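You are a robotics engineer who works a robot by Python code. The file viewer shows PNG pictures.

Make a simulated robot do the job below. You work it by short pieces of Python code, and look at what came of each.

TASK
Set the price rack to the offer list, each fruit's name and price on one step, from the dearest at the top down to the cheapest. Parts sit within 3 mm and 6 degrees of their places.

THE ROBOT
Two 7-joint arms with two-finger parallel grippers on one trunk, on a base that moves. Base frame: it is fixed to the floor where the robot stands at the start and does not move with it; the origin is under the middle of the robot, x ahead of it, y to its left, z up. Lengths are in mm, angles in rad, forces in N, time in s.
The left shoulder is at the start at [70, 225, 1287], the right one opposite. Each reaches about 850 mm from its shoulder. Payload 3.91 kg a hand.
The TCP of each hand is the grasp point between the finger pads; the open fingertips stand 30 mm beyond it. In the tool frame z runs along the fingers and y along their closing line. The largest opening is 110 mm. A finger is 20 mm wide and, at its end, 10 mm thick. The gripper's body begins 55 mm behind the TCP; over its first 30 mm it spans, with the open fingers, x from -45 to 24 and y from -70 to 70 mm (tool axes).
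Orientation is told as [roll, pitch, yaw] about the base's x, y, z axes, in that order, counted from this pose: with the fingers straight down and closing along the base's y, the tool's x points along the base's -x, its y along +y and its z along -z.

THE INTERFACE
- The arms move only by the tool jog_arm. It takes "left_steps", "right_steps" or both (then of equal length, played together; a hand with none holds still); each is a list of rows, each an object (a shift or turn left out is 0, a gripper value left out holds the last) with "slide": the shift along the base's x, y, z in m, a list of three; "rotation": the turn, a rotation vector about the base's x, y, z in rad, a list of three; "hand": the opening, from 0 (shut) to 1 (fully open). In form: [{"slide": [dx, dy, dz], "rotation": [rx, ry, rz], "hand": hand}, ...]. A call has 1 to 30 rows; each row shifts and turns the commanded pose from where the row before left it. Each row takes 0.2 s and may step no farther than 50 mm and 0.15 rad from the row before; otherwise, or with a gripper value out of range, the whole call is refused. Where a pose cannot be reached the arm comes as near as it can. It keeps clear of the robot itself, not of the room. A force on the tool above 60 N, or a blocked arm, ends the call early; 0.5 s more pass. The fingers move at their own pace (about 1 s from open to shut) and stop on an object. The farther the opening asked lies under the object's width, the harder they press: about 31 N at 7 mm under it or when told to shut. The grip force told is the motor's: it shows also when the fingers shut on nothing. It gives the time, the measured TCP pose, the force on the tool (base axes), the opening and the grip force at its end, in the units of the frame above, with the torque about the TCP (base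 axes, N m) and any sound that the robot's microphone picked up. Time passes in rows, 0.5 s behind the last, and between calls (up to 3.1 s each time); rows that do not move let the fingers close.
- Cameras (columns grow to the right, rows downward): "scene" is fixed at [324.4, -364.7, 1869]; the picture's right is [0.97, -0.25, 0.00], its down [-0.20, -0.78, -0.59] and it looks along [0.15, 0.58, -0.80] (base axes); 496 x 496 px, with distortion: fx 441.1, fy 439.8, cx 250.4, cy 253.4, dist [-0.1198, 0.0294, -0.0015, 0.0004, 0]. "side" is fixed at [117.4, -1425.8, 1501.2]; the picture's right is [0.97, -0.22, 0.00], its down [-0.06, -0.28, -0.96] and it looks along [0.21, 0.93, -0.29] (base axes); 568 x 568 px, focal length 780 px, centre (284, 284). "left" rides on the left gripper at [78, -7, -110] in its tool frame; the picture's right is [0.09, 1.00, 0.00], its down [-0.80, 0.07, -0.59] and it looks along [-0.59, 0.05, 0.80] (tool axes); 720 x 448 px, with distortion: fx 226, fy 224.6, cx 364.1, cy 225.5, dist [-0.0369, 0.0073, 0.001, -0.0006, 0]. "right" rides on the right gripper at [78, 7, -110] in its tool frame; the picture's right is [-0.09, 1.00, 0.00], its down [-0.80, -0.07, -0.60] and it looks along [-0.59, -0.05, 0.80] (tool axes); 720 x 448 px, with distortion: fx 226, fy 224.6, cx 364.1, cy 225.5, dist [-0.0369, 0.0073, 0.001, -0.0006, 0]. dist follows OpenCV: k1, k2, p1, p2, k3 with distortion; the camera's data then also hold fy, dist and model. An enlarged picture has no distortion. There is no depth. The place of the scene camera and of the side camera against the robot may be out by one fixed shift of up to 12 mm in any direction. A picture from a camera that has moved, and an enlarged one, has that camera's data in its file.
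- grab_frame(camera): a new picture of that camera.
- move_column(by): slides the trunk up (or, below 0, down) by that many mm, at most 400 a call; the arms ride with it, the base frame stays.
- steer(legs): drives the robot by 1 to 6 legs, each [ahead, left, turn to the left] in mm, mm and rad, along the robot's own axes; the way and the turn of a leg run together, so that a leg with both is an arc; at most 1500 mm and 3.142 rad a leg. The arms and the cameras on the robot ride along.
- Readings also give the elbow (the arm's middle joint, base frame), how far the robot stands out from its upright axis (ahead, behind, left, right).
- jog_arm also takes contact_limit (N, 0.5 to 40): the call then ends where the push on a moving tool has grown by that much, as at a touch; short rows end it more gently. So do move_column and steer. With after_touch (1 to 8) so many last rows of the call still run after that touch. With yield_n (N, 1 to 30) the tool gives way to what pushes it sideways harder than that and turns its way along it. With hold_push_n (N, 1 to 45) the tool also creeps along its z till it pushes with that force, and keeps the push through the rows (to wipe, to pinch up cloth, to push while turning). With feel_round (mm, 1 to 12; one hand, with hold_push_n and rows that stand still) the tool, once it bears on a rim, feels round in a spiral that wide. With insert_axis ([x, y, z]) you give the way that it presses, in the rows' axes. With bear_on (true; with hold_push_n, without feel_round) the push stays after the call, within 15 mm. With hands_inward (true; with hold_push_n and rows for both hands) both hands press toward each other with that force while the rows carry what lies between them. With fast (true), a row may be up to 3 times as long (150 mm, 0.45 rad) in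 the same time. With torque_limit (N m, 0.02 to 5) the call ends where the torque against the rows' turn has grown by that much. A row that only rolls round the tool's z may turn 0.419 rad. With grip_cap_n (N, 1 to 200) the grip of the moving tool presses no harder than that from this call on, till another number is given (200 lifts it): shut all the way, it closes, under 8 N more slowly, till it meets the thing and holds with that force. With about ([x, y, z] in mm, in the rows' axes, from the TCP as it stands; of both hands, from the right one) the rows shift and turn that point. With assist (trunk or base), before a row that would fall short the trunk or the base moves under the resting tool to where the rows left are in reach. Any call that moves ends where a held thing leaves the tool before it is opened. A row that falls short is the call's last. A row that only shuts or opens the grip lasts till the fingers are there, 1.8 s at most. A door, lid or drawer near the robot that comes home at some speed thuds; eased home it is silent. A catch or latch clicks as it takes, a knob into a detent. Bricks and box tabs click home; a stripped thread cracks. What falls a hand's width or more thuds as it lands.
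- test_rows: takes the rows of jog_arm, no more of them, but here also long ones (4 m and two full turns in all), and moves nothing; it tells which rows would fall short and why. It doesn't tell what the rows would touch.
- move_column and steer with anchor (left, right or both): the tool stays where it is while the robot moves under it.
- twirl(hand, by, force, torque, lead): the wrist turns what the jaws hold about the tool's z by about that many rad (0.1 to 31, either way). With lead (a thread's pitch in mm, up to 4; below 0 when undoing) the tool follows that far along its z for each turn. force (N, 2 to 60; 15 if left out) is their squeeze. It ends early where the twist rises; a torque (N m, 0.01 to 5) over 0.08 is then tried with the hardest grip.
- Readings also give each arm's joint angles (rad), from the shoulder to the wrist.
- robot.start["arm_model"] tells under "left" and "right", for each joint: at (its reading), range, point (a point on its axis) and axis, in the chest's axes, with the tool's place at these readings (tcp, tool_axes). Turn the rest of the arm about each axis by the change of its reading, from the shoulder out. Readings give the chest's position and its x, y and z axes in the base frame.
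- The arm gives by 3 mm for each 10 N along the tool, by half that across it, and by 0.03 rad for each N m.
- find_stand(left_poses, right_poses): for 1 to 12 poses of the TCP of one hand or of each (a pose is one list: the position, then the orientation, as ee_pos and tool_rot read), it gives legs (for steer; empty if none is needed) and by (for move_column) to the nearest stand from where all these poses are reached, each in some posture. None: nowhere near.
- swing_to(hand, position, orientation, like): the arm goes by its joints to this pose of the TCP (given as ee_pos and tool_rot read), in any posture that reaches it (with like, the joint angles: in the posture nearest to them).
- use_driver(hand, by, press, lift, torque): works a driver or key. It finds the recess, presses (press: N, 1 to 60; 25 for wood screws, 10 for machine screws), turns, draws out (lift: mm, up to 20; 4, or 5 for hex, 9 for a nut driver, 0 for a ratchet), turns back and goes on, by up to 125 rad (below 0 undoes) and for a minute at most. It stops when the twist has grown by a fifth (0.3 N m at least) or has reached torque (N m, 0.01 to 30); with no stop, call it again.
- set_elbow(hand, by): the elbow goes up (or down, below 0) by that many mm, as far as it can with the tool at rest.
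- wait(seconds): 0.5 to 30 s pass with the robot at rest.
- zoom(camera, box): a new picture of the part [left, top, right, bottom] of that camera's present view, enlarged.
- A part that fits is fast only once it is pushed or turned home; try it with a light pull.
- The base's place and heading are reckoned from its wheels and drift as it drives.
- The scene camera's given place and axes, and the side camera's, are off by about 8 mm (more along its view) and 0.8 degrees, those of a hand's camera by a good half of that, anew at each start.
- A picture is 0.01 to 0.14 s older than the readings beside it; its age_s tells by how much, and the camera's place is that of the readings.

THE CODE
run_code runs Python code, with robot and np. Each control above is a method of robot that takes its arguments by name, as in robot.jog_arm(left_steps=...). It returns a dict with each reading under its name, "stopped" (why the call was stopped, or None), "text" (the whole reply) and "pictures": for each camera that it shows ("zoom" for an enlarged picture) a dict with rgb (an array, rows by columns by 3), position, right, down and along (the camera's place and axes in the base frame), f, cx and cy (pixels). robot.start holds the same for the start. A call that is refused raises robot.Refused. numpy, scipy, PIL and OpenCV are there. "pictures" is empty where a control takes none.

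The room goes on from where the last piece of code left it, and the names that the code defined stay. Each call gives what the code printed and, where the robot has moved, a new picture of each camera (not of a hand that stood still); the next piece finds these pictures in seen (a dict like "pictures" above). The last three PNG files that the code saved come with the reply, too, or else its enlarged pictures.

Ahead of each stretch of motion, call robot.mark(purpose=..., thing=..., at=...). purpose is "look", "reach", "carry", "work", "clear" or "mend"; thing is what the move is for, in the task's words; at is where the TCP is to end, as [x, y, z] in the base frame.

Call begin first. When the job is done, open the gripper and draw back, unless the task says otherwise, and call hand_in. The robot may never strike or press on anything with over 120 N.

Request:
begin()

```text
The code runs in /workdir/runs/start0.
clock: 0.0
left_ee_pos: [337.9, 482.0, 1172.8]
left_tool_rot: [-0.001, 0.002, 0.0]
left_ft_force: [-0.5, 0.0, 0.2]
left_torque: [0.02, -0.01, -0.01]
left_finger_gap: 110.0
left_gripper_force: 0.1
left_joint angles: [0.215, 2.363, -0.333, 1.981, -1.175, 0.681, 1.897]
left_elbow: [45.3, 440.2, 1493.6]
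right_ee_pos: [343.6, -293.7, 1247.8]
right_tool_rot: [0.0, 0.003, -0.001]
right_ft_force: [-1.6, -0.3, -0.7]
right_torque: [0.0, 0.02, 0.02]
right_finger_gap: 110.1
right_gripper_force: 0.0
right_joint angles: [0.065, 2.337, 0.433, 2.194, -1.395, 0.881, 2.429]
right_elbow: [76.0, -435.7, 1499.2]
trunk travel left (down, up): [-782.0, 158.0]
robot x, y, heading: [0.0, 1.9, -0.001]
stands out: [396.0, 265.0, 552.0, 514.0]
chest position: [2.7, 1.3, 1286.9]
chest axes: [[1.0, 0.0, -0.0022], [0.0, 1.0, -0.0006], [0.0022, 0.0006, 1.0]]
at 0 s; pictures: scene, right, left, side
```

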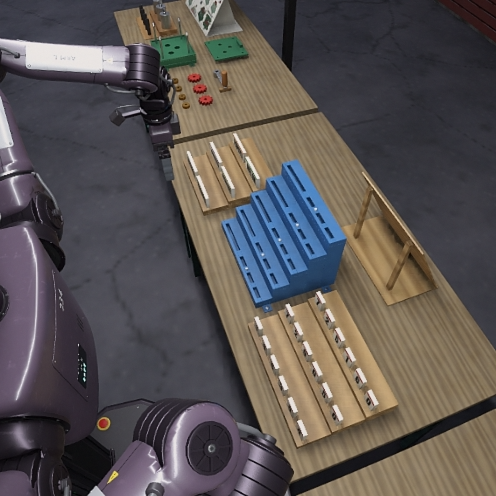

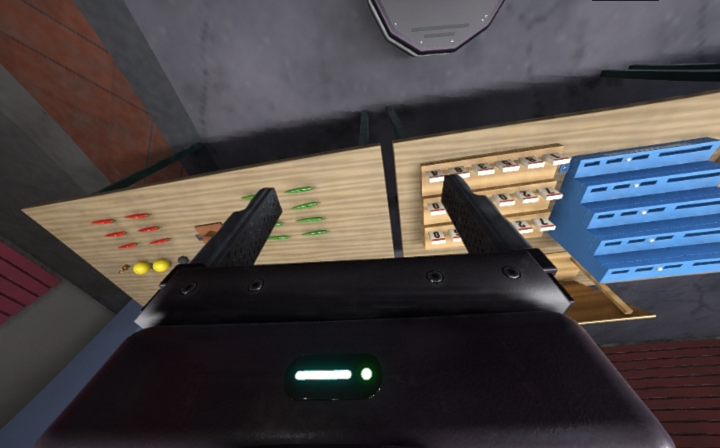

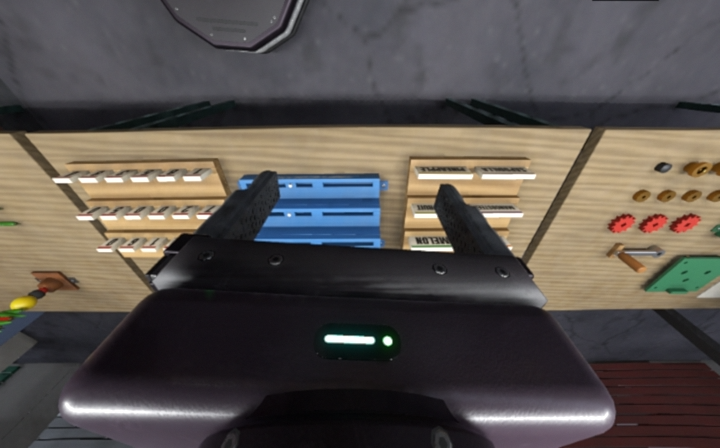

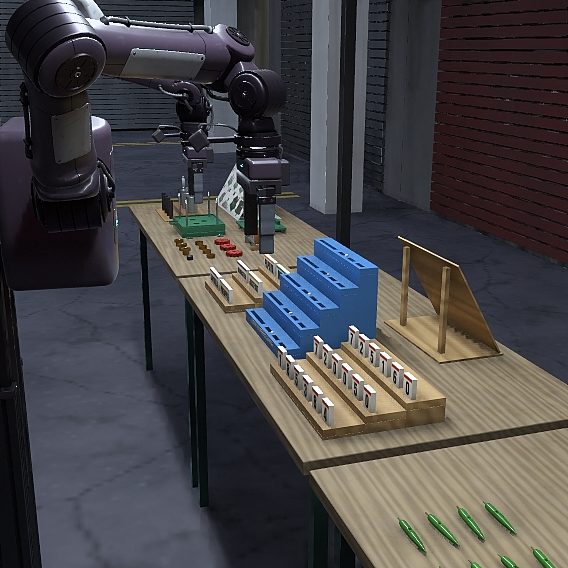

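```python
from PIL import Image
import cv2, json
print(robot.start.keys())
for k,p in robot.start['pictures'].items():
    print(k,{a:(b if a!='rgb' else b.shape) for a,b in p.items()})
def Z(cam,box,name=None):
    r=robot.zoom(camera=cam,box=box); p=r['pictures']['zoom']
    if name: Image.fromarray(p['rgb']).save(name)
    return p
a=Z('scene',[170,110,450,390],'a.png')
b=Z('side',[190,200,510,460],'b.png')
c=Z('scene',[235,280,410,455],'c.png')
print({k:(v if k!='rgb' else v.shape) for k,v in a.items()})
print(robot.start['arm_model'])
```

```text
dict_keys(['stopped', 'text', 'clock', 'left_ee_pos', 'left_tool_rot', 'left_ft_force', 'left_torque', 'left_finger_gap', 'left_gripper_force', 'left_joint angles', 'left_elbow', 'right_ee_pos', 'right_tool_rot', 'right_ft_force', 'right_torque', 'right_finger_gap', 'right_gripper_force', 'right_joint angles', 'right_elbow', 'trunk travel left (down, up)', 'robot x, y, heading', 'stands out', 'chest position', 'chest axes', 'pictures', 'arm_model'])
scene {'position': array([ 324.4, -364.7, 1869. ]), 'right': array([ 0.9679, -0.2515,  0.    ]), 'down': array([-0.2021, -0.778 , -0.5949]), 'along': array([ 0.1496,  0.5758, -0.8038]), 'f': 441.1, 'cx': 250.4, 'cy': 253.4, 'fy': 439.8, 'dist': array([-0.1198,  0.0294, -0.0015,  0.0004,  0.    ]), 'model': 'radial', 'age_s': 0.036, 'rgb': (496, 496, 3)}
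right {'position': array([ 266.2, -287.3, 1356.4]), 'right': array([0.0883, 0.9961, 0.0013]), 'down': array([ 0.8015, -0.0718,  0.5936]), 'along': array([ 0.5914, -0.0513, -0.8047]), 'f': 226.0, 'cx': 364.1, 'cy': 225.5, 'fy': 224.6, 'dist': array([-0.0369,  0.0073,  0.001 , -0.0006,  0.    ]), 'model': 'radial', 'age_s': 0.052, 'rgb': (448, 720, 3)}
left {'position': array([ 260.1,  474.6, 1281.9]), 'right': array([-0.0881,  0.9961, -0.0017]), 'down': array([0.8026, 0.072 , 0.5921]), 'along': array([ 0.5899,  0.0508, -0.8059]), 'f': 226.0, 'cx': 364.1, 'cy': 225.5, 'fy': 224.6, 'dist': array([-0.0369,  0.0073,  0.001 , -0.0006,  0.    ]), 'model': 'radial', 'age_s': 0.039, 'rgb': (448, 720, 3)}
side {'position': array([  117.4, -1425.8,  1501.2]), 'right': array([ 0.975, -0.222,  0.   ]), 'down': array([-0.0645, -0.2831, -0.9569]), 'along': array([ 0.2124,  0.933 , -0.2904]), 'f': 780.3, 'cx': 284.0, 'cy': 284.0, 'age_s': 0.025, 'rgb': (568, 568, 3)}
{'position': array([ 324.4, -364.7, 1869. ]), 'right': array([ 0.9679, -0.2515,  0.    ]), 'down': array([-0.2021, -0.778 , -0.5949]), 'along': array([ 0.1496,  0.5758, -0.8038]), 'f': 751.2, 'cx': 141.2, 'cy': 253.5, 'age_s': 0.036, 'rgb': (496, 496, 3)}
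{'left': {'at': [0.21415, 2.36335, -0.33388, 1.98043, -1.17461, 0.67981, 1.89647], 'range': [[-1.15192, 2.96706], [-0.40143, 2.56563], [-2.56563, 2.56563], [0.03491, 2.51327], [-1.46608, 1.46608], [-2.00713, 2.00713], [-3.00197, 3.00197]], 'point': [[67.1, 154.3, 0.4], [67.1, 224.3, 0.5], [53.3, 287.4, 63.1], [40.7, 439.4, 208.8], [317.1, 435.5, 136.7], [332.4, 480.2, 78.5], [332.6, 480.2, 23.5]], 'axis': [[0.0, -1.0, -0.0006], [0.9767, -0.0001, 0.2147], [0.1529, -0.7017, -0.6959], [-0.1777, 0.6732, -0.7178], [-0.247, -0.7365, -0.6297], [-0.9474, 0.3201, -0.0028], [-0.0031, -0.0003, 1.0]], 'slides': [False, False, False, False, False, False, False], 'tcp': [333.0, 480.2, -111.5], 'tool_axes': [[-1.0, 0.0002, -0.0031], [0.0002, 1.0, 0.0003], [0.0031, 0.0003, -1.0]]}, 'right': {'at': [0.06458, 2.33647, 0.43302, 2.19336, -1.39469, 0.88104, 2.42897], 'range': [[-1.15192, 2.96706], [-0.40143, 2.56563], [-2.56563, 2.56563], [0.03491, 2.51327], [-1.46608, 1.46608], [-2.00713, 2.00713], [-3.00197, 3.00197]], 'point': [[67.1, -155.7, 0.3], [67.1, -225.7, 0.2], [62.9, -290.7, 62.4], [70.9, -436.3, 214.8], [293.2, -257.5, 199.3], [337.2, -295.3, 151.7], [337.3, -295.3, 96.7]], 'axis': [[0.0, -1.0, -0.0006], [-0.9978, 0.0, -0.0668], [-0.0463, -0.7213, 0.6911], [-0.4623, 0.6287, 0.6253], [0.4788, -0.4165, 0.7728], [0.6538, 0.7566, 0.0027], [0.0034, 0.0006, -1.0]], 'slides': [False, False, False, False, False, False, False], 'tcp': [337.8, -295.2, -38.3], 'tool_axes': [[-1.0, 0.0, -0.0034], [0.0, 1.0, 0.0006], [0.0034, 0.0006, -1.0]]}}
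at 0 s; pictures: a.png, b.png, c.png
```

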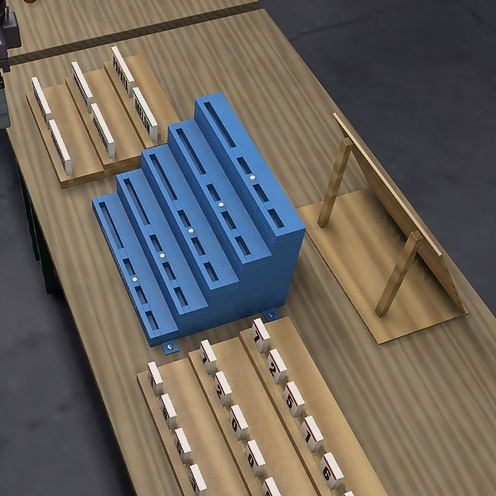

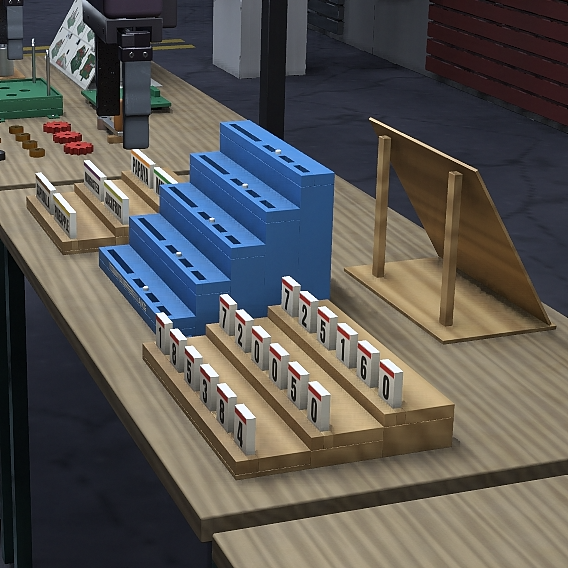

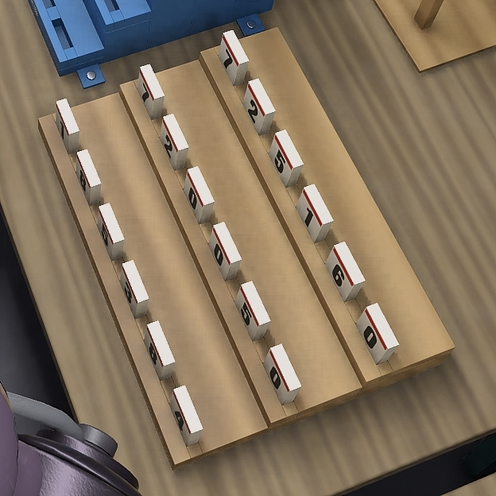

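```python
a=Z('side',[200,240,310,350],'a.png')
b=Z('side',[265,315,425,445],'b.png')
c=Z('left',[395,145,555,265],'c.png')
Image.fromarray(c['rgb'][::-1,::-1]).save('c.png')
```

```text
at 0 s; pictures: a.png, b.png, c.png
```

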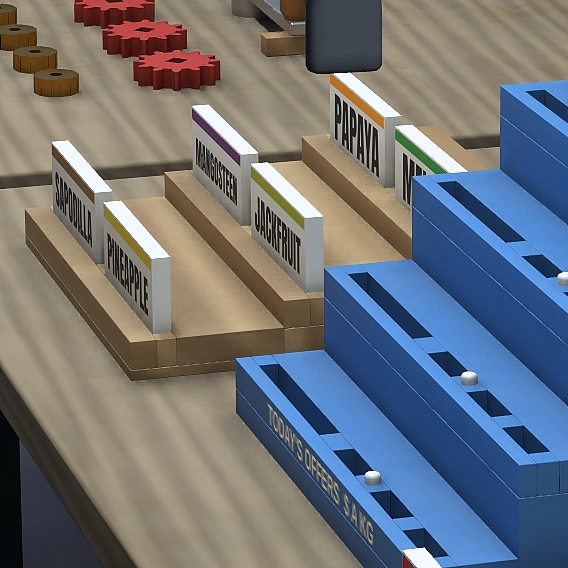

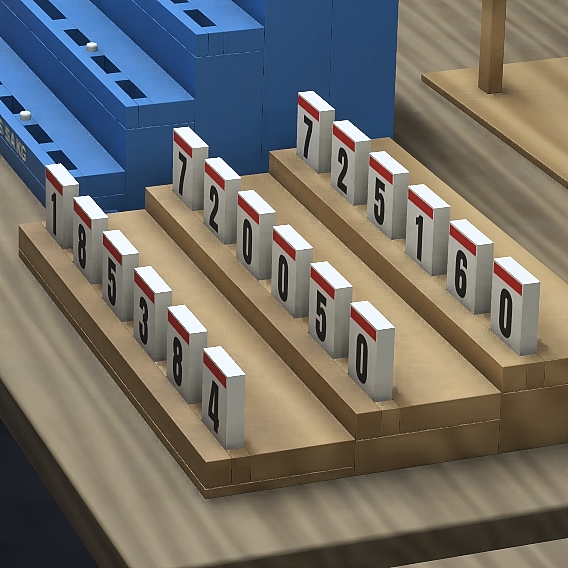

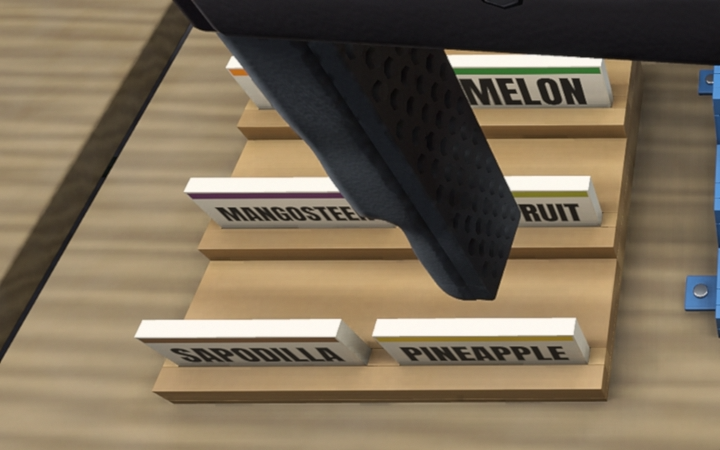

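```python
a=Z('left',[230,160,400,260]);Image.fromarray(a['rgb'][::-1,::-1]).save('a.png')
b=Z('right',[410,135,590,255]);Image.fromarray(b['rgb'][::-1,::-1]).save('b.png')
c=Z('right',[520,120,720,330]);Image.fromarray(c['rgb'][::-1,::-1]).save('c.png')
```

```text
at 0 s; pictures: a.png, b.png, c.png
```

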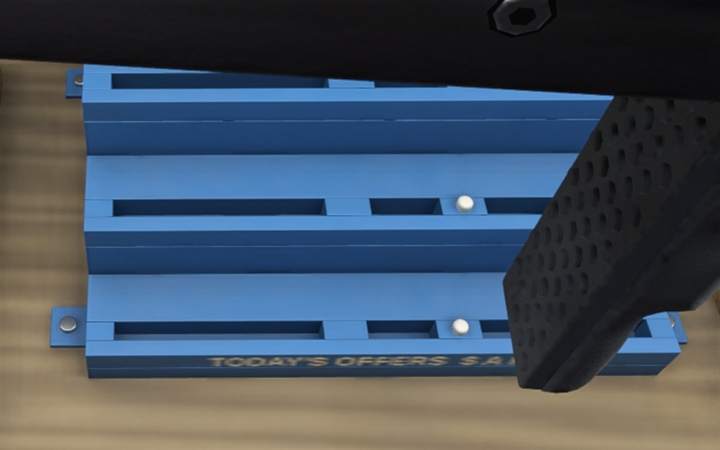

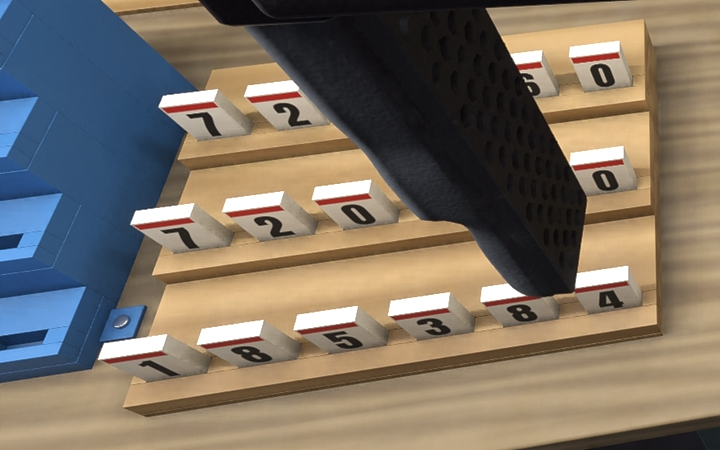

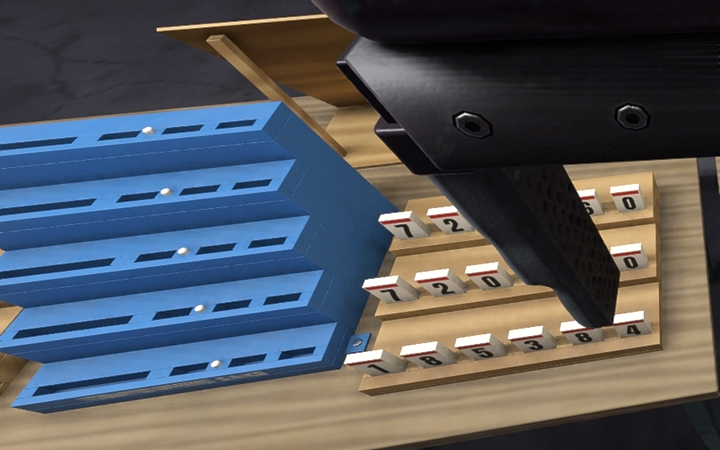

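```python
from scipy.spatial.transform import Rotation as Rot
from scipy.optimize import least_squares
np.set_printoptions(precision=2,suppress=True,linewidth=160)
def axes(p):
    R=np.array([p['right'],p['down'],p['along']],float)
    u,s,vt=np.linalg.svd(R); return u@vt
def ray(p,uv):
    fy=p.get('fy',p['f'])
    if p.get('dist') is not None:
        K=np.array([[p['f'],0,p['cx']],[0,fy,p['cy']],[0,0,1.]])
        x,y=cv2.undistortPoints(np.array([[uv]],float),K,np.array(p['dist'],float))[0,0]
    else: x,y=(uv[0]-p['cx'])/p['f'],(uv[1]-p['cy'])/fy
    d=axes(p).T@np.array([x,y,1.]); return np.array(p['position'],float),d/np.linalg.norm(d)
def proj(p,X):
    X=np.atleast_2d(np.array(X,float)); c=(X-p['position'])@axes(p).T
    x=c[:,0]/c[:,2];y=c[:,1]/c[:,2]
    if p.get('dist') is not None:
        k1,k2,p1,p2,k3=p['dist'];r=x*x+y*y;g=1+k1*r+k2*r*r+k3*r**3
        x,y=x*g+2*p1*x*y+p2*(r+2*x*x),y*g+p1*(r+2*y*y)+2*p2*x*y
    return np.c_[x*p['f']+p['cx'],y*p.get('fy',p['f'])+p['cy']]
def tri(obs):
    A=np.zeros((3,3));b=np.zeros(3);rs=[ray(*o) for o in obs]
    for o,d in rs:
        M=np.eye(3)-np.outer(d,d);A+=M;b+=M@o
    X=np.linalg.solve(A,b)
    return X,[round(float(np.linalg.norm(np.cross(X-o,d))),1) for o,d in rs]
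def onz(p,uv,z):
    o,d=ray(p,uv);return o+d*(z-o[2])/d[2]
P={}
P['sc_rack']=Z('scene',[210,150,375,315],'a.png')
P['si_rack']=Z('side',[240,225,390,375],'b.png')
P['r_rack']=Z('right',[520,120,720,330],'c.png')
P['sc_all']=Z('scene',[170,110,450,390]);P['si_all']=Z('side',[190,200,510,460])
for n,(u,v) in dict(boardTL=((333,113),(369,118)),boardTR=((438,255),(472,169)),baseFR=((379,343),(445,339)),baseBR=((468,312),(556,325)),rackTopBR=((306,228),(334,173)),rackTopFR=((276,237),(301,177)),rackTopFL=((196,99),(221,122)),rackLowFL=((92,199),(99,249)),trayFL=((137,366),(142,343))).items():
    print(n,*tri([(P['sc_all'],u),(P['si_all'],v)]))
```

```text
boardTL [ 845.17  428.27 1033.21] [3.3, 3.3]
boardTR [ 868.94  126.5  1036.83] [4.4, 4.4]
baseFR [844.81 124.97 808.4 ] [3.1, 3.1]
baseBR [1013.31  142.91  806.5 ] [4.1, 4.1]
rackTopBR [ 724.69  235.19 1010.12] [3.7, 3.7]
rackTopFR [ 677.73  231.84 1008.31] [3.3, 3.3]
rackTopFL [ 651.2   538.89 1010.99] [2.8, 2.8]
rackLowFL [459.47 523.79 827.89] [3.1, 3.1]
trayFL [454.56 179.27 816.15] [4.2, 4.2]
at 0 s; pictures: a.png, b.png, c.png
```

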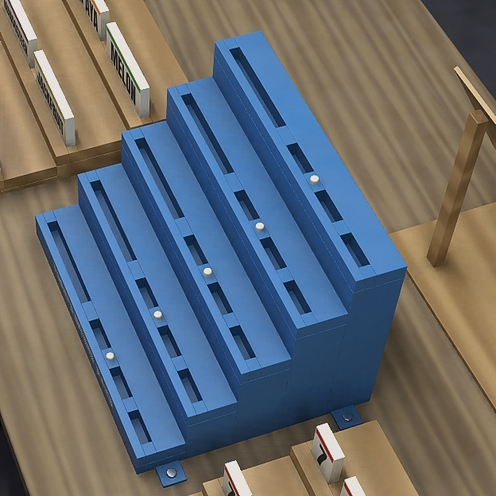

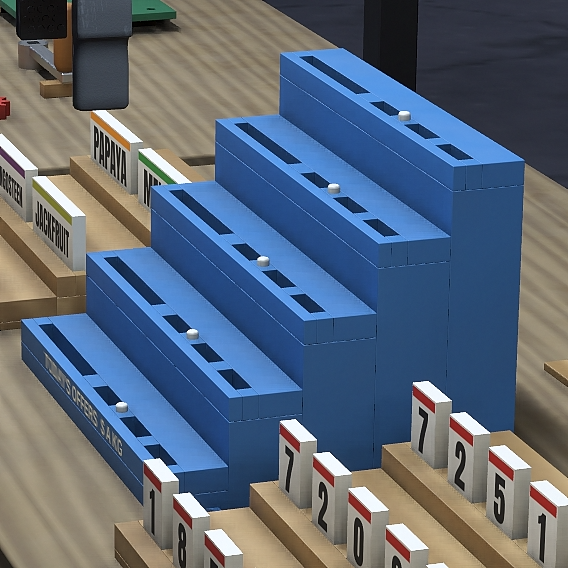

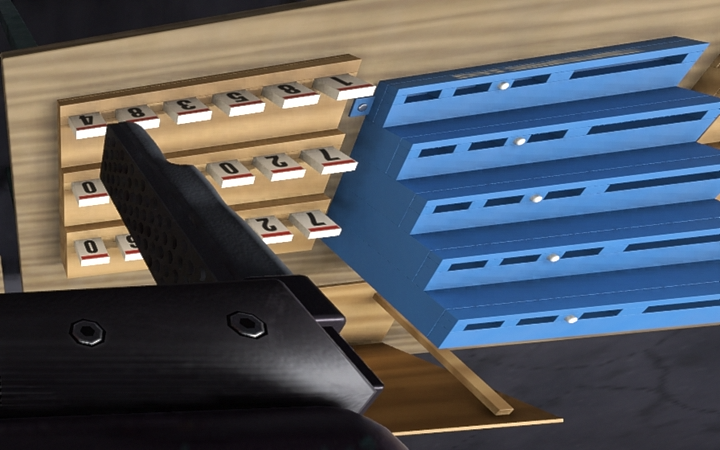

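```python
S=robot.start['pictures']
for n,o in dict(chest=[(S['scene'],(83,365)),(S['side'],(117,222))],tabFR=[(S['scene'],(292,482)),(S['side'],(303,461))],tabFL=[(S['scene'],(166,142)),(S['side'],(176,279))]).items(): print(n,*tri(o))
dots_sc=[(110,355),(158,314),(207.5,271),(260,226),(314.5,178.5)]
dots_si=[(122,405),(192.5,332),(263.5,259),(334,186),(404.5,114)]
dots_r=[(505,86),(521,141),(538,198.5),(555,258),(573,319.5)]
for a,b,c in zip(dots_sc,dots_si,dots_r): print(*tri([(P['sc_rack'],a),(P['si_rack'],b),(P['r_rack'],c)]))
P['sc_top']=Z('scene',[270,155,355,245],'a.png')
P['sc_dig']=Z('scene',[235,280,410,455])
P['si_dig']=Z('side',[265,315,425,445])
P['sc_nam']=Z('scene',[175,120,275,220],'b.png')
P['si_nam']=Z('side',[200,240,310,350])
P['si_rob']=Z('side',[0,200,368,568],'c.png')
for n,(a,b) in dict(d00=((67,112),(62,173)),d05=((188,408),(224,362)),d10=((152,78),(191,136)),d15=((286,367),(372,316)),d20=((235,43),(316,101)),d25=((383,326),(516,271))).items(): print(n,*tri([(P['sc_dig'],a),(P['si_dig'],b)]))
```

```text
chest [ 129.92  -38.46 1204.64] [0.3, 0.3]
tabFR [ 437.83 -236.79  802.08] [15.0, 15.0]
tabFL [ 331.26 1017.97  779.09] [16.8, 16.8]
[493.18 326.92 839.96] [2.4, 7.9, 9.5]
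[540.16 329.53 885.56] [1.7, 7.8, 8.7]
[587.15 332.35 931.23] [1.1, 7.7, 8.3]
[634.21 335.06 976.74] [0.5, 7.8, 7.8]
[ 681.53  338.99 1021.4 ] [0.4, 8.0, 7.6]
d00 [473.7  140.83 864.5 ] [3.1, 3.1]
d05 [ 497.96 -142.32  865.02] [3.5, 3.5]
d10 [558.68 147.75 879.51] [3.3, 3.3]
d15 [ 582.37 -135.27  880.08] [3.9, 3.9]
d20 [643.64 157.17 892.84] [3.4, 3.4]
d25 [ 666.83 -127.93  895.19] [4.2, 4.2]
at 0 s; pictures: a.png, b.png, c.png
```

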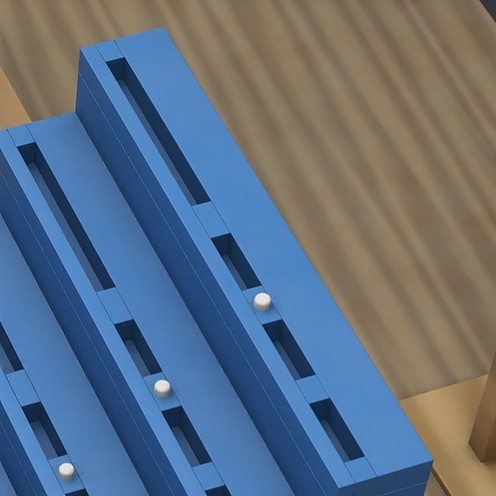

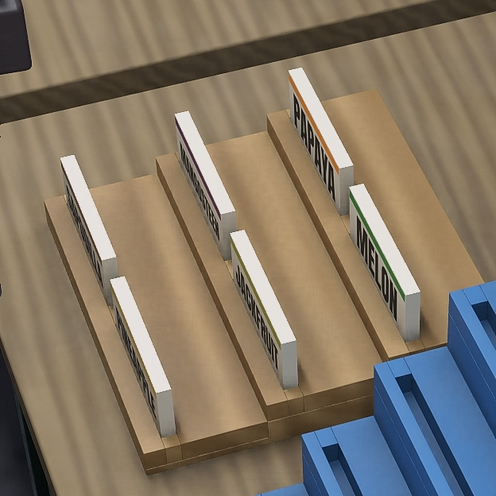

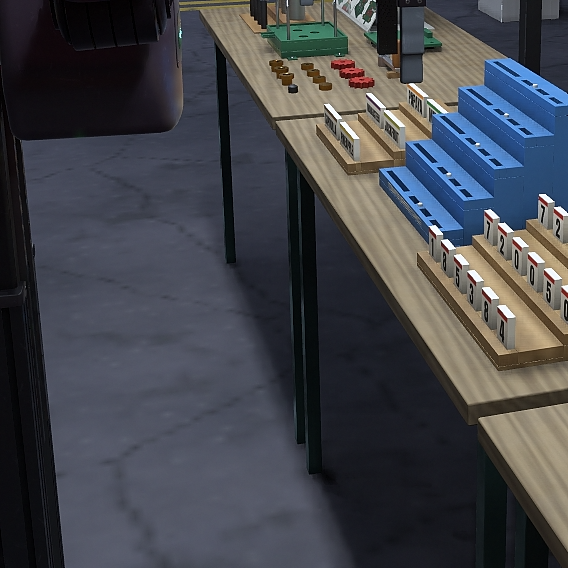

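```python
AM=robot.start['arm_model']
def fk(h,q,allp=False):
    m=AM[h];R=np.eye(3);t=np.zeros(3);pts=[]
    for i in range(7):
        a=np.array(m['axis'][i]);a=a/np.linalg.norm(a);p=np.array(m['point'][i])
        pts.append(R@p+t)
        Ri=Rot.from_rotvec(a*(q[i]-m['at'][i])).as_matrix()
        t=R@(p-Ri@p)+t;R=R@Ri
    T=R@np.array(m['tcp'])+t;A=R@np.array(m['tool_axes']).T
    return (T,A,pts) if allp else (T,A)
R0=np.diag([-1.,1,-1])
def Rtool(rpy): return Rot.from_euler('xyz',rpy).as_matrix()@R0
def rpy_of(R): return Rot.from_matrix(R@R0).as_euler('xyz')
def ik(h,p,R,q0,w=0.5):
    rg=np.array(AM[h]['range'])
    def f(q):
        T,A=fk(h,q);return np.r_[T-p,200*Rot.from_matrix(A@R.T).as_rotvec(),w*(q-q0)]
    s=least_squares(f,np.clip(q0,rg[:,0]+.021,rg[:,1]-.021),bounds=(rg[:,0]+.02,rg[:,1]-.02))
    return s.x,np.linalg.norm(s.fun[:6])
for n,(a,b) in dict(sap=((68,157),(61,142)),pin=((166,391),(163,258)),pap=((296,69),(341,73)),jack=((289,341),(315,218))).items(): print(n,*tri([(P['sc_nam'],a),(P['si_nam'],b)]))
TH=0.085
for bx,by,dz in [(120,330,0),(150,330,0),(150,330,80)]:
    Rb=Rot.from_euler('z',TH).as_matrix();c=np.array([bx,by,1287+dz])
    print(bx,by,dz)
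    for h,pts,yaw in [('right',[(474,141,875),(498,-142,875),(644,157,905),(667,-128,905),(490,355,885),(498,255,885),(680,370,1120),(688,265,1070)],np.pi/2),('left',[(430,770,875),(440,640,875),(600,790,905),(480,460,885),(670,475,1120)],-np.pi/2)]:
        q0=np.array(AM[h]['at']);q0[6]-=1.57
        for p in pts:
            q,e=ik(h,Rb.T@(np.array(p)-c),Rtool([0,0,yaw]),q0);print('  ',h,p,q,round(e,2),Rb@fk(h,q,1)[2][3]+c)
```

```text
sap [411.2  836.47 863.96] [2.4, 2.4]
pin [433.33 596.18 864.46] [2.9, 2.9]
pap [582.46 856.67 890.78] [2.1, 2.1]
jack [517.54 606.5  878.12] [2.7, 2.7]
120 330 0
   right (474, 141, 875) [-1.13  2.55  0.39  2.16 -0.59 -0.12  1.27] 6.86 [ 455.19  -30.65 1378.32]
   right (498, -142, 875) [-0.28  1.53 -0.18  1.69 -1.12 -0.09  0.09] 0.01 [ 245.89 -186.49 1266.2 ]
   right (644, 157, 905) [-1.13  2.55  0.55  1.75 -0.65  0.2   1.09] 35.78 [ 455.79  -28.32 1380.25]
   right (667, -128, 905) [ 1.05  1.   -1.07  0.94 -1.45 -0.25 -0.15] 0.01 [ 384.33 -117.68 1207.01]
   right (490, 355, 885) [-1.13  2.55  0.7   2.21 -0.54 -0.05  1.42] 120.18 [ 456.11  -26.22 1382.48]
   right (498, 255, 885) [-1.13  2.55  0.6   2.17 -0.61 -0.05  1.36] 61.0 [ 455.94  -27.55 1381.01]
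   right (680, 370, 1120) [-1.13  2.55  1.26  1.75 -1.05  0.29  1.24] 99.93 [ 454.88  -21.26 1392.21]
   right (688, 265, 1070) [-1.13  2.55  1.1   1.66 -1.12  0.31  1.08] 51.75 [ 455.6   -22.19 1389.29]
   left (430, 770, 875) [-0.86  2.1   0.01  1.94 -0.61  0.04  0.64] 0.0 [ 273.01  827.84 1371.89]
   left (440, 640, 875) [ 0.54  1.13 -0.9   2.01 -1.45 -0.47  0.7 ] 0.01 [ 228.31  830.24 1172.51]
   left (600, 790, 905) [-1.13  2.55  0.15  1.41 -0.43  0.51  0.85] 0.6 [ 387.35  744.35 1376.34]
   left (480, 460, 885) [-1.13  2.55  0.61  2.17 -0.6  -0.05  1.36] 64.65 [ 390.82  737.55 1381.45]
   left (670, 475, 1120) [-1.13  2.55  1.25  1.63 -1.26  0.33  1.07] 54.34 [ 390.88  731.3  1392.35]
150 330 0
   right (474, 141, 875) [-1.13  2.55  0.37  2.24 -0.58 -0.19  1.3 ] 6.12 [ 485.07  -31.04 1378.04]
   right (498, -142, 875) [-0.44  1.89 -0.39  1.83 -0.69  0.08  0.31] 0.0 [ 313.34 -171.28 1356.94]
   right (644, 157, 905) [-1.13  2.55  0.55  1.82 -0.68  0.17  1.12] 24.94 [ 485.8   -28.27 1380.3 ]
   right (667, -128, 905) [ 0.93  1.11 -0.99  1.13 -1.45 -0.24 -0.07] 0.01 [ 384.35 -138.21 1207.08]
   right (490, 355, 885) [-1.13  2.55  0.7   2.27 -0.54 -0.07  1.46] 119.24 [ 486.1   -26.28 1382.41]
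   right (498, 255, 885) [-1.13  2.55  0.59  2.23 -0.61 -0.1   1.39] 59.36 [ 485.92  -27.66 1380.89]
   right (680, 370, 1120) [-1.13  2.55  1.29  1.81 -1.09  0.29  1.29] 90.85 [ 484.73  -21.13 1392.73]
   right (688, 265, 1070) [-1.13  2.55  1.13  1.72 -1.17  0.3   1.13] 40.68 [ 485.5   -22.01 1389.76]
   left (430, 770, 875) [-0.72  1.95 -0.08  2.   -0.71 -0.04  0.54] 0.0 [ 260.45  844.81 1357.19]
   left (440, 640, 875) [ 0.39  1.19 -0.8   2.1  -1.42 -0.49  0.71] 0.0 [ 234.67  836.71 1178.06]
   left (600, 790, 905) [-1.09  2.42  0.21  1.51 -0.56  0.41  0.76] 0.0 [ 391.55  770.83 1377.17]
   left (480, 460, 885) [-1.13  2.55  0.59  2.23 -0.6  -0.1   1.4 ] 60.23 [ 420.75  737.74 1381.25]
   left (670, 475, 1120) [-1.13  2.55  1.27  1.69 -1.32  0.33  1.11] 41.22 [ 420.75  731.15 1392.86]
150 330 80
   right (474, 141, 875) [-1.13  2.55  0.15  2.18 -0.27 -0.17  1.14] 67.4 [ 483.71  -34.66 1456.01]
   right (498, -142, 875) [-0.22  1.39 -0.39  1.59 -0.96 -0.19 -0.03] 0.0 [ 265.77 -181.21 1301.94]
   right (644, 157, 905) [-1.13  2.55  0.35  1.86 -0.4   0.08  1.11] 76.28 [ 484.97  -31.36 1457.82]
   right (667, -128, 905) [ 0.73  0.96 -0.8   0.93 -1.32 -0.37 -0.26] 0.01 [ 389.36 -113.73 1238.77]
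   right (490, 355, 885) [-1.13  2.55  0.52  2.25 -0.36 -0.11  1.34] 167.77 [ 485.69  -28.79 1459.81]
   right (498, 255, 885) [-1.13  2.55  0.38  2.2  -0.36 -0.13  1.26] 111.73 [ 485.15  -30.79 1458.22]
   right (680, 370, 1120) [-1.13  2.55  1.08  1.86 -0.87  0.22  1.31] 101.0 [ 485.69  -22.37 1468.84]
   right (688, 265, 1070) [-1.13  2.55  0.89  1.78 -0.88  0.23  1.18] 57.13 [ 486.1   -24.   1465.61]
   left (430, 770, 875) [-1.13  2.13 -0.    1.87 -0.34 -0.05  0.63] 13.71 [ 329.34  824.74 1417.97]
   left (440, 640, 875) [ 0.29  1.1  -0.89  1.9  -1.18 -0.6   0.48] 0.0 [ 231.15  823.01 1227.37]
   left (600, 790, 905) [-1.13  2.54 -0.02  1.58 -0.19  0.28  0.94] 44.45 [ 414.5   748.34 1454.92]
   left (480, 460, 885) [ 0.69  0.58 -1.27  1.75 -1.45 -0.73  1.01] 0.01 [ 356.64  721.25 1170.38]
   left (670, 475, 1120) [-1.13  2.55  1.04  1.76 -1.05  0.27  1.17] 49.31 [ 421.49  732.75 1468.59]
at 0 s; pictures: none, as the robot has not moved
```

```python
import time
def rod(a,t):
    K=np.array([[0,-a[2],a[1]],[a[2],0,-a[0]],[-a[1],a[0],0]]);return np.eye(3)+np.sin(t)*K+(1-np.cos(t))*K@K
AX={h:np.array(AM[h]['axis'])/np.linalg.norm(AM[h]['axis'],axis=1)[:,None] for h in AM}
PT={h:np.array(AM[h]['point']) for h in AM}
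def fkj(h,q):
    m=AM[h];R=np.eye(3);t=np.zeros(3);pts=[];axs=[]
    for i in range(7):
        a=AX[h][i];p=PT[h][i];pts.append(R@p+t);axs.append(R@a)
        Ri=rod(a,q[i]-m['at'][i]);t=R@(p-Ri@p)+t;R=R@Ri
    T=R@np.array(m['tcp'])+t;A=R@np.array(m['tool_axes']).T
    axs=np.array(axs);pts=np.array(pts)
    return T,A,np.r_[np.cross(axs,T-pts).T,200*axs.T],pts
RG=np.array(AM['left']['range'])
def solve(h,p,R,q,it=30):
    q=np.array(q,float)
    for k in range(it):
        T,A,J,pts=fkj(h,q);e=np.r_[p-T,200*Rot.from_matrix(R@A.T).as_rotvec()]
        if np.linalg.norm(e)<0.05:break
        d=J.T@np.linalg.solve(J@J.T+25*np.eye(6),e);q+=d*min(1,0.3/np.abs(d).max())
    return q,np.linalg.norm(e),J,pts
def marg(q): return np.minimum(q-RG[:,0],RG[:,1]-q).min()
def swivel(h,p,R,q0):
    q,e,J,pts=solve(h,p,R,q0,60)
    if e>1:return []
    out=[(marg(q),q,pts[3])]
    for sg in(1,-1):
        qq=q.copy();JJ=J;n0=sg*np.linalg.svd(J)[2][-1]
        for k in range(22):
            n=np.linalg.svd(JJ)[2][-1];n*=np.sign(n@n0);n0=n
            qq,e,JJ,pts=solve(h,p,R,qq+0.12*n);out.append((marg(qq),qq,pts[3]))
    return out
WP=[('right',[(474,141,875),(498,-142,875),(644,157,905),(667,-128,905),(490,355,885),(498,255,885),(680,370,1120),(688,265,1070)],np.pi/2),('left',[(415,785,875),(430,645,875),(590,805,905),(480,460,885),(670,475,1120)],-np.pi/2)]
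t0=time.time()
for bx in (0,50,100,150):
  for dz in (-150,-100,-50,0,50):
    by=320;Rb=Rot.from_euler('z',TH).as_matrix();c=np.array([bx,by,1287+dz]);ms=[]
    for h,pts,yaw in WP:
        for p in pts:
            o=swivel(h,Rb.T@(np.array(p)-c),Rtool([0,0,yaw]),[0.5,1.2,-0.9,1.8,-1.2,-0.3,0.6])
            ms.append(max([x[0] for x in o]) if o else -9)
    print(bx,dz,np.array(ms))
print(time.time()-t0)
```

```text
0 -150 [ 0.29  0.12  0.25  0.29  0.4   0.37 -9.   -0.38  0.14  0.24  0.09  0.38 -0.38]
0 -100 [ 0.32  0.2   0.29  0.37  0.42  0.37 -9.   -0.35  0.22  0.3   0.25  0.38 -0.36]
0 -50 [ 0.37  0.32  0.32  0.43  0.41  0.38 -0.46 -0.27  0.33  0.35  0.42  0.39 -0.35]
0 0 [ 0.4   0.42  0.35  0.4   0.41  0.4   0.11  0.24  0.41  0.4   0.5   0.4  -0.29]
0 50 [ 0.47  0.49  0.51 -9.    0.42  0.43  0.12  0.31  0.51  0.48  0.51  0.43  0.27]
50 -150 [ 0.28  0.02  0.28  0.14  0.44  0.37 -0.3  -0.13  0.06  0.21  0.17  0.37 -0.28]
50 -100 [ 0.33  0.15  0.3   0.21  0.43  0.37 -0.22  0.1   0.17  0.26  0.24  0.37 -0.13]
50 -50 [ 0.37  0.29  0.33  0.27  0.41  0.39 -0.14  0.19  0.29  0.34  0.3   0.39  0.09]
50 0 [ 0.4   0.4   0.37  0.44  0.41  0.41 -0.04  0.24  0.4   0.4   0.36  0.41  0.19]
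50 50 [0.46 0.52 0.42 0.56 0.43 0.43 0.13 0.26 0.52 0.49 0.52 0.43 0.24]
100 -150 [ 0.23  0.45  0.28  0.15  0.47  0.38 -0.07  0.17  0.44  0.14  0.17  0.38  0.04]
100 -100 [0.29 0.52 0.32 0.22 0.44 0.39 0.13 0.23 0.5  0.21 0.24 0.38 0.17]
100 -50 [0.35 0.22 0.36 0.28 0.42 0.39 0.22 0.28 0.23 0.3  0.3  0.39 0.23]
100 0 [0.39 0.4  0.4  0.36 0.42 0.41 0.26 0.31 0.4  0.4  0.36 0.41 0.28]
100 50 [0.47 0.55 0.44 0.44 0.43 0.43 0.29 0.32 0.54 0.51 0.44 0.43 0.3 ]
150 -150 [0.06 0.45 0.3  0.09 0.46 0.27 0.2  0.25 0.33 0.05 0.12 0.24 0.18]
150 -100 [0.13 0.51 0.33 0.19 0.46 0.31 0.28 0.3  0.38 0.14 0.21 0.29 0.24]
150 -50 [0.22 0.57 0.36 0.26 0.43 0.39 0.33 0.32 0.46 0.25 0.27 0.36 0.29]
150 0 [0.33 0.66 0.4  0.37 0.42 0.4  0.36 0.32 0.55 0.36 0.37 0.4  0.31]
150 50 [0.46 0.58 0.45 0.44 0.43 0.42 0.37 0.35 0.58 0.48 0.44 0.42 0.32]
6.0620715618133545
at 0 s; pictures: none, as the robot has not moved
```

```python
REF={}
for cam,w in (('scene',100),('side',110)):
    for i,X in enumerate([(520,470,860),(530,310,860),(640,480,980),(650,310,980),(520,80,850),(530,-80,850),(620,90,870),(630,-70,870),(470,660,850),(460,790,850),(560,670,870),(550,800,870)]):
        u,v=proj(S[cam],X)[0];REF[cam,i]=Z(cam,[int(u-w/2),int(v-w/2),int(u+w/2),int(v+w/2)])
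robot.mark(purpose='reach',thing='price rack and its tiles',at=[518,56,1248])
r=robot.steer(legs=[[163,312,0.085]]);print(r['text'])
Image.fromarray(REF['side',0]['rgb']).save('a.png')
```

```text
clock: 2.8
left_ee_pos: [445.2, 831.7, 1172.1]
left_tool_rot: [-0.004, 0.002, 0.093]
left_ft_force: [0.0, 0.5, 0.2]
left_torque: [0.01, -0.03, -0.04]
left_finger_gap: 110.0
left_gripper_force: 0.0
left_joint angles: [0.211, 2.363, -0.333, 1.979, -1.175, 0.682, 1.895]
left_elbow: [155.4, 760.6, 1497.5]
right_ee_pos: [521.1, 60.7, 1247.2]
right_tool_rot: [-0.001, 0.001, 0.093]
right_ft_force: [0.5, 0.0, 0.4]
right_torque: [-0.03, 0.01, -0.01]
right_finger_gap: 110.1
right_gripper_force: 0.0
right_joint angles: [0.063, 2.339, 0.435, 2.192, -1.395, 0.881, 2.429]
right_elbow: [267.3, -105.7, 1504.0]
trunk travel left (down, up): [-782.0, 158.0]
robot x, y, heading: [154.7, 319.9, 0.093]
stands out: [397.0, 265.0, 553.0, 512.0]
chest position: [155.3, 321.7, 1287.2]
chest axes: [[0.9958, 0.092, -0.0027], [-0.092, 0.9958, -0.0017], [0.0025, 0.0019, 1.0]]
at 3 s; pictures: scene, right, left, side, a.png
```

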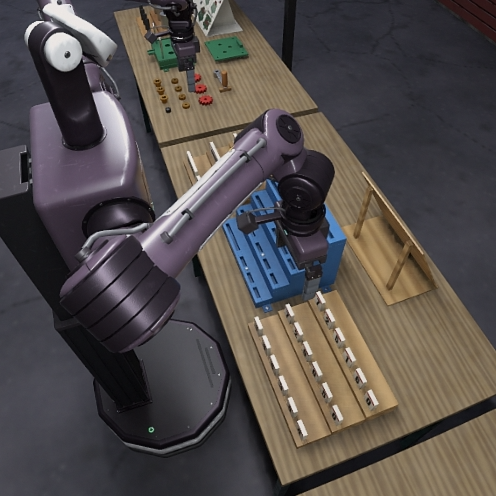

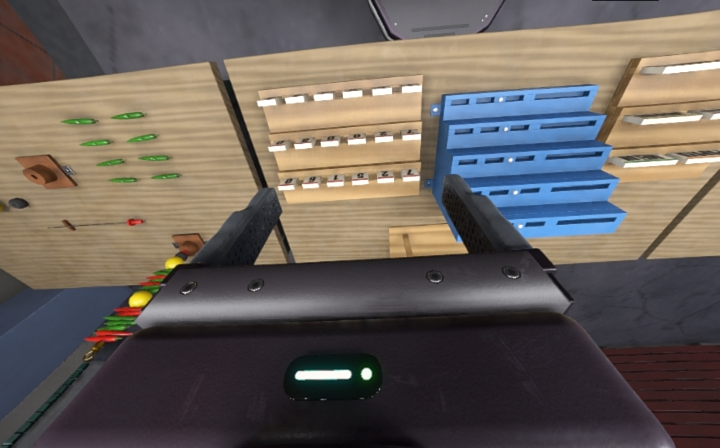

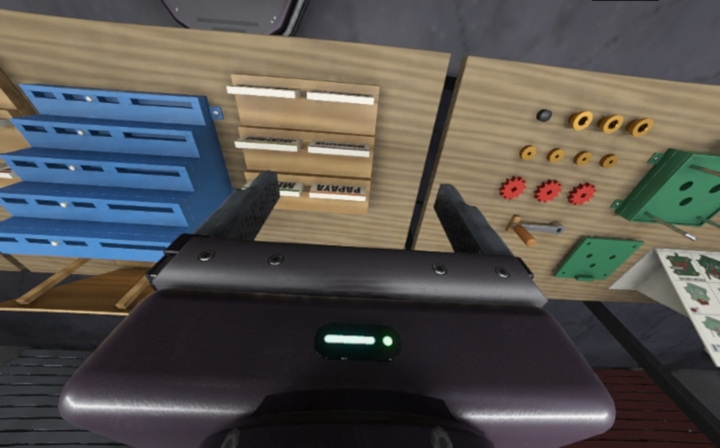

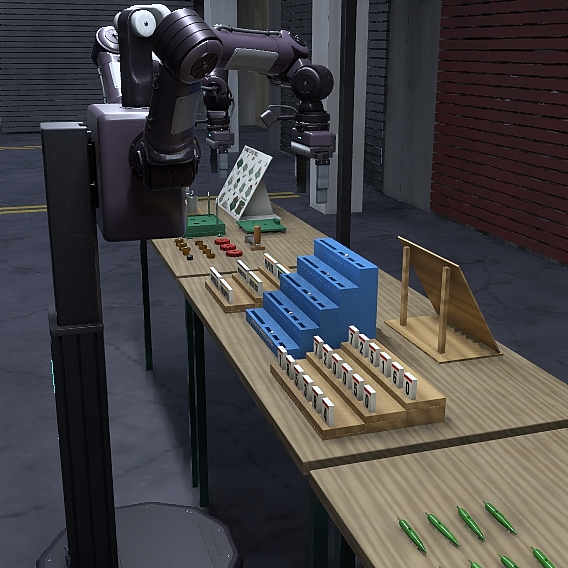

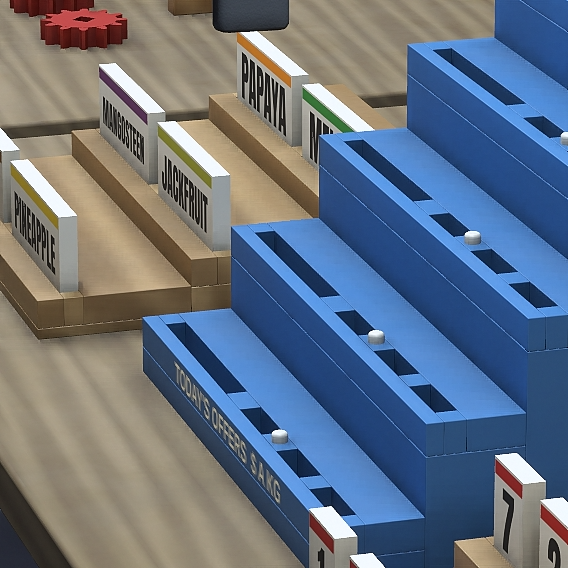

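```python
ST=r
def pose(h): return np.array(ST[h+'_ee_pos'],float),Rtool(ST[h+'_tool_rot'])
VIEWS=[]
def snap(h,pts,w=130,tag=''):
    f=robot.grab_frame(camera=h)['pictures'][h];out=[]
    for X in pts:
        u,v=proj(f,X)[0];hh=w*448/720
        u=np.clip(u,w/2,720-w/2);v=np.clip(v,hh/2,448-hh/2)
        p=Z(h,[int(u-w/2),int(v-hh/2),int(u+w/2),int(v+hh/2)]);p['cam']=h;p['tag']=tag;p['tcp']=pose(h);p['gap']=ST[h+'_finger_gap'];p['chest']=(ST['chest position'],ST['chest axes'])
        VIEWS.append(p);out.append(p)
    return out
a=snap('right',[(520,80,860),(530,-80,860),(630,90,880),(640,-70,880),(520,310,860),(510,470,860),(640,320,980),(630,470,980)],140,'r0')
b=snap('left',[(460,660,860),(450,790,860),(560,670,880),(550,800,880),(520,310,860),(510,470,860),(640,320,980),(630,470,980)],140,'l0')
Image.fromarray(a[4]['rgb']).save('a.png');Image.fromarray(b[0]['rgb']).save('b.png')
CH=np.array(ST['chest position']);CA=np.array(ST['chest axes'])
CAMT={'right':np.array([78,7,-110.]),'left':np.array([78,-7,-110.])}
def Rz(a):return Rot.from_euler('z',a).as_matrix()
def Ry(a):return Rot.from_euler('y',a).as_matrix()
def Rx(a):return Rot.from_euler('x',a).as_matrix()
for tilt in (0.5,0.75):
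  for wx in (780,800,820):
    R=Rz(TH)@Ry(-tilt)@Rz(np.pi/2+0.3)@R0
    W=np.array([wx,230,1370.]);p=W+R[:,2]*190
    o=swivel('right',CA@(p-CH),CA@R,[0.5,1.2,-0.9,1.8,-1.2,-0.3,0.6]);c=p+R@CAMT['right']
    d=c-[935,285,920];
    if o:
        m=max(o,key=lambda x:x[0]);print(tilt,wx,p,c,round(d@[.85,.07,.53]/np.linalg.norm(d),2),round(m[0],2),m[1])
```

```text
0.5 780 [ 870.76  237.73 1203.26] [ 839.03  158.17 1307.64] 0.27 0.38 [ 2.12  0.26 -2.15  1.07 -1.08  0.3   0.57]
0.5 800 [ 890.76  237.73 1203.26] [ 859.03  158.17 1307.64] 0.32 0.39 [ 2.08  0.2  -2.18  0.93 -1.07  0.36  0.52]
0.5 820 [ 910.76  237.73 1203.26] [ 879.03  158.17 1307.64] 0.36 0.39 [ 1.31 -0.02  0.    0.77 -1.03 -1.59 -0.82]
0.75 780 [ 909.04  241.   1230.98] [ 852.77  159.34 1322.62] 0.31 0.5 [ 2.09  0.33 -2.06  1.11 -0.97  0.04  0.56]
0.75 800 [ 929.04  241.   1230.98] [ 872.77  159.34 1322.62] 0.36 0.49 [ 1.24  0.09 -0.21  0.98 -0.94 -1.36 -0.78]
0.75 820 [ 949.04  241.   1230.98] [ 892.77  159.34 1322.62] 0.4 0.52 [ 1.34  0.12 -0.33  0.82 -0.93 -1.23 -0.75]
at 3 s; pictures: a.png, b.png
```

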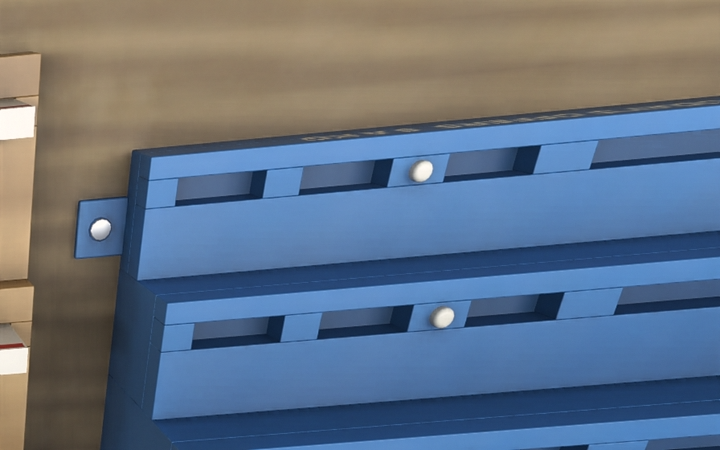

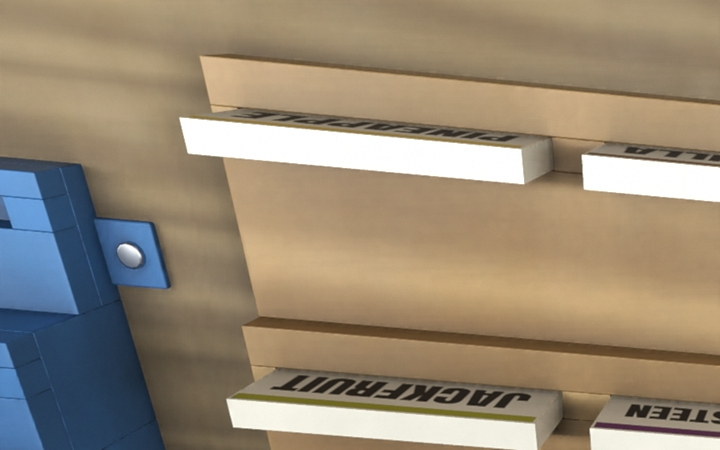

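```python
def rows_from(ps,Rs,hand=None):
    rows=[]
    for i in range(1,len(ps)):
        r={'slide':[float(x) for x in (ps[i]-ps[i-1])/1000],'rotation':[float(x) for x in Rot.from_matrix(Rs[i]@Rs[i-1].T).as_rotvec()]}
        if hand is not None:r['hand']=float(hand)
        rows.append(r)
    return rows
def path(p0,Ra,wps,Rb,hand=None,step=42,rstep=0.13,rad=25,n=None,rot_span=(0,1)):
    W=[np.array(p0,float)]+[np.array(w,float) for w in wps];D=[W[0]]
    for i in range(1,len(W)-1):
        a,b,c=W[i-1],W[i],W[i+1];la=np.linalg.norm(b-a);lc=np.linalg.norm(c-b)
        A=b+(a-b)/la*min(rad,la*.45);C=b+(c-b)/lc*min(rad*1.5,lc*.45)
        for t in np.linspace(0,1,12):D.append((1-t)**2*A+2*t*(1-t)*b+t*t*C)
    D.append(W[-1]);D=np.array(D);s=np.r_[0,np.cumsum(np.linalg.norm(np.diff(D,axis=0),axis=1))]
    rv=Rot.from_matrix(Rb@Ra.T).as_rotvec()
    for N in ([n] if n else range(1,31)):
        w=np.minimum(np.minimum(np.arange(N)+.7,np.arange(N)[::-1]+.55)/2.6,1);f=np.r_[0,np.cumsum(w)]/w.sum()
        g=np.clip((f-rot_span[0])/(rot_span[1]-rot_span[0]),0,1)
        if np.diff(f).max()*s[-1]<=step and np.diff(g).max()*np.linalg.norm(rv)<=rstep:break
    ps=np.array([np.interp(f*s[-1],s,D[:,k]) for k in range(3)]).T
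    return rows_from(ps,[Rot.from_rotvec(rv*x).as_matrix()@Ra for x in g],hand)
def show(r,hs=('left','right')):
    print('t',r['clock'],'stopped',r['stopped'],'chest',r['chest position'])
    for h in hs:print(' ',h,r[h+'_ee_pos'],r[h+'_tool_rot'],'F',r[h+'_ft_force'],'gap',r[h+'_finger_gap'],r[h+'_gripper_force'],'q',r[h+'_joint angles'])
    known=('clock','left_','right_','trunk','robot x','stands','chest')
    for l in r['text'].split('\n'):
        if l and not l.startswith(known):print('  >',l)
def jog(**k):
    global ST
    ST=robot.jog_arm(**k);show(ST,[h for h in('left','right') if h+'_steps' in k]);return ST
R=Rz(TH)@Ry(-0.6)@Rz(np.pi/2+0.2)@R0
p=np.array([810,230,1370.])+R[:,2]*190
rows=path(*pose('right'),[p],R,hand=28/110)
t=robot.test_rows(right_steps=rows);print(len(rows),p,t['text'])
```

```text
17 [ 916.89  239.11 1213.19] right hand would fall short: row 10, 11, 12, 13, 14, 15, 16 (row 10: joint 2, 5 at its end (1 is at the shoulder); short by 22.0 mm and 0.087 rad; another posture of the arm reaches the last pose; with assist the robot looks for a place from which the rows are in reach)
at 3 s; pictures: scene, side
```

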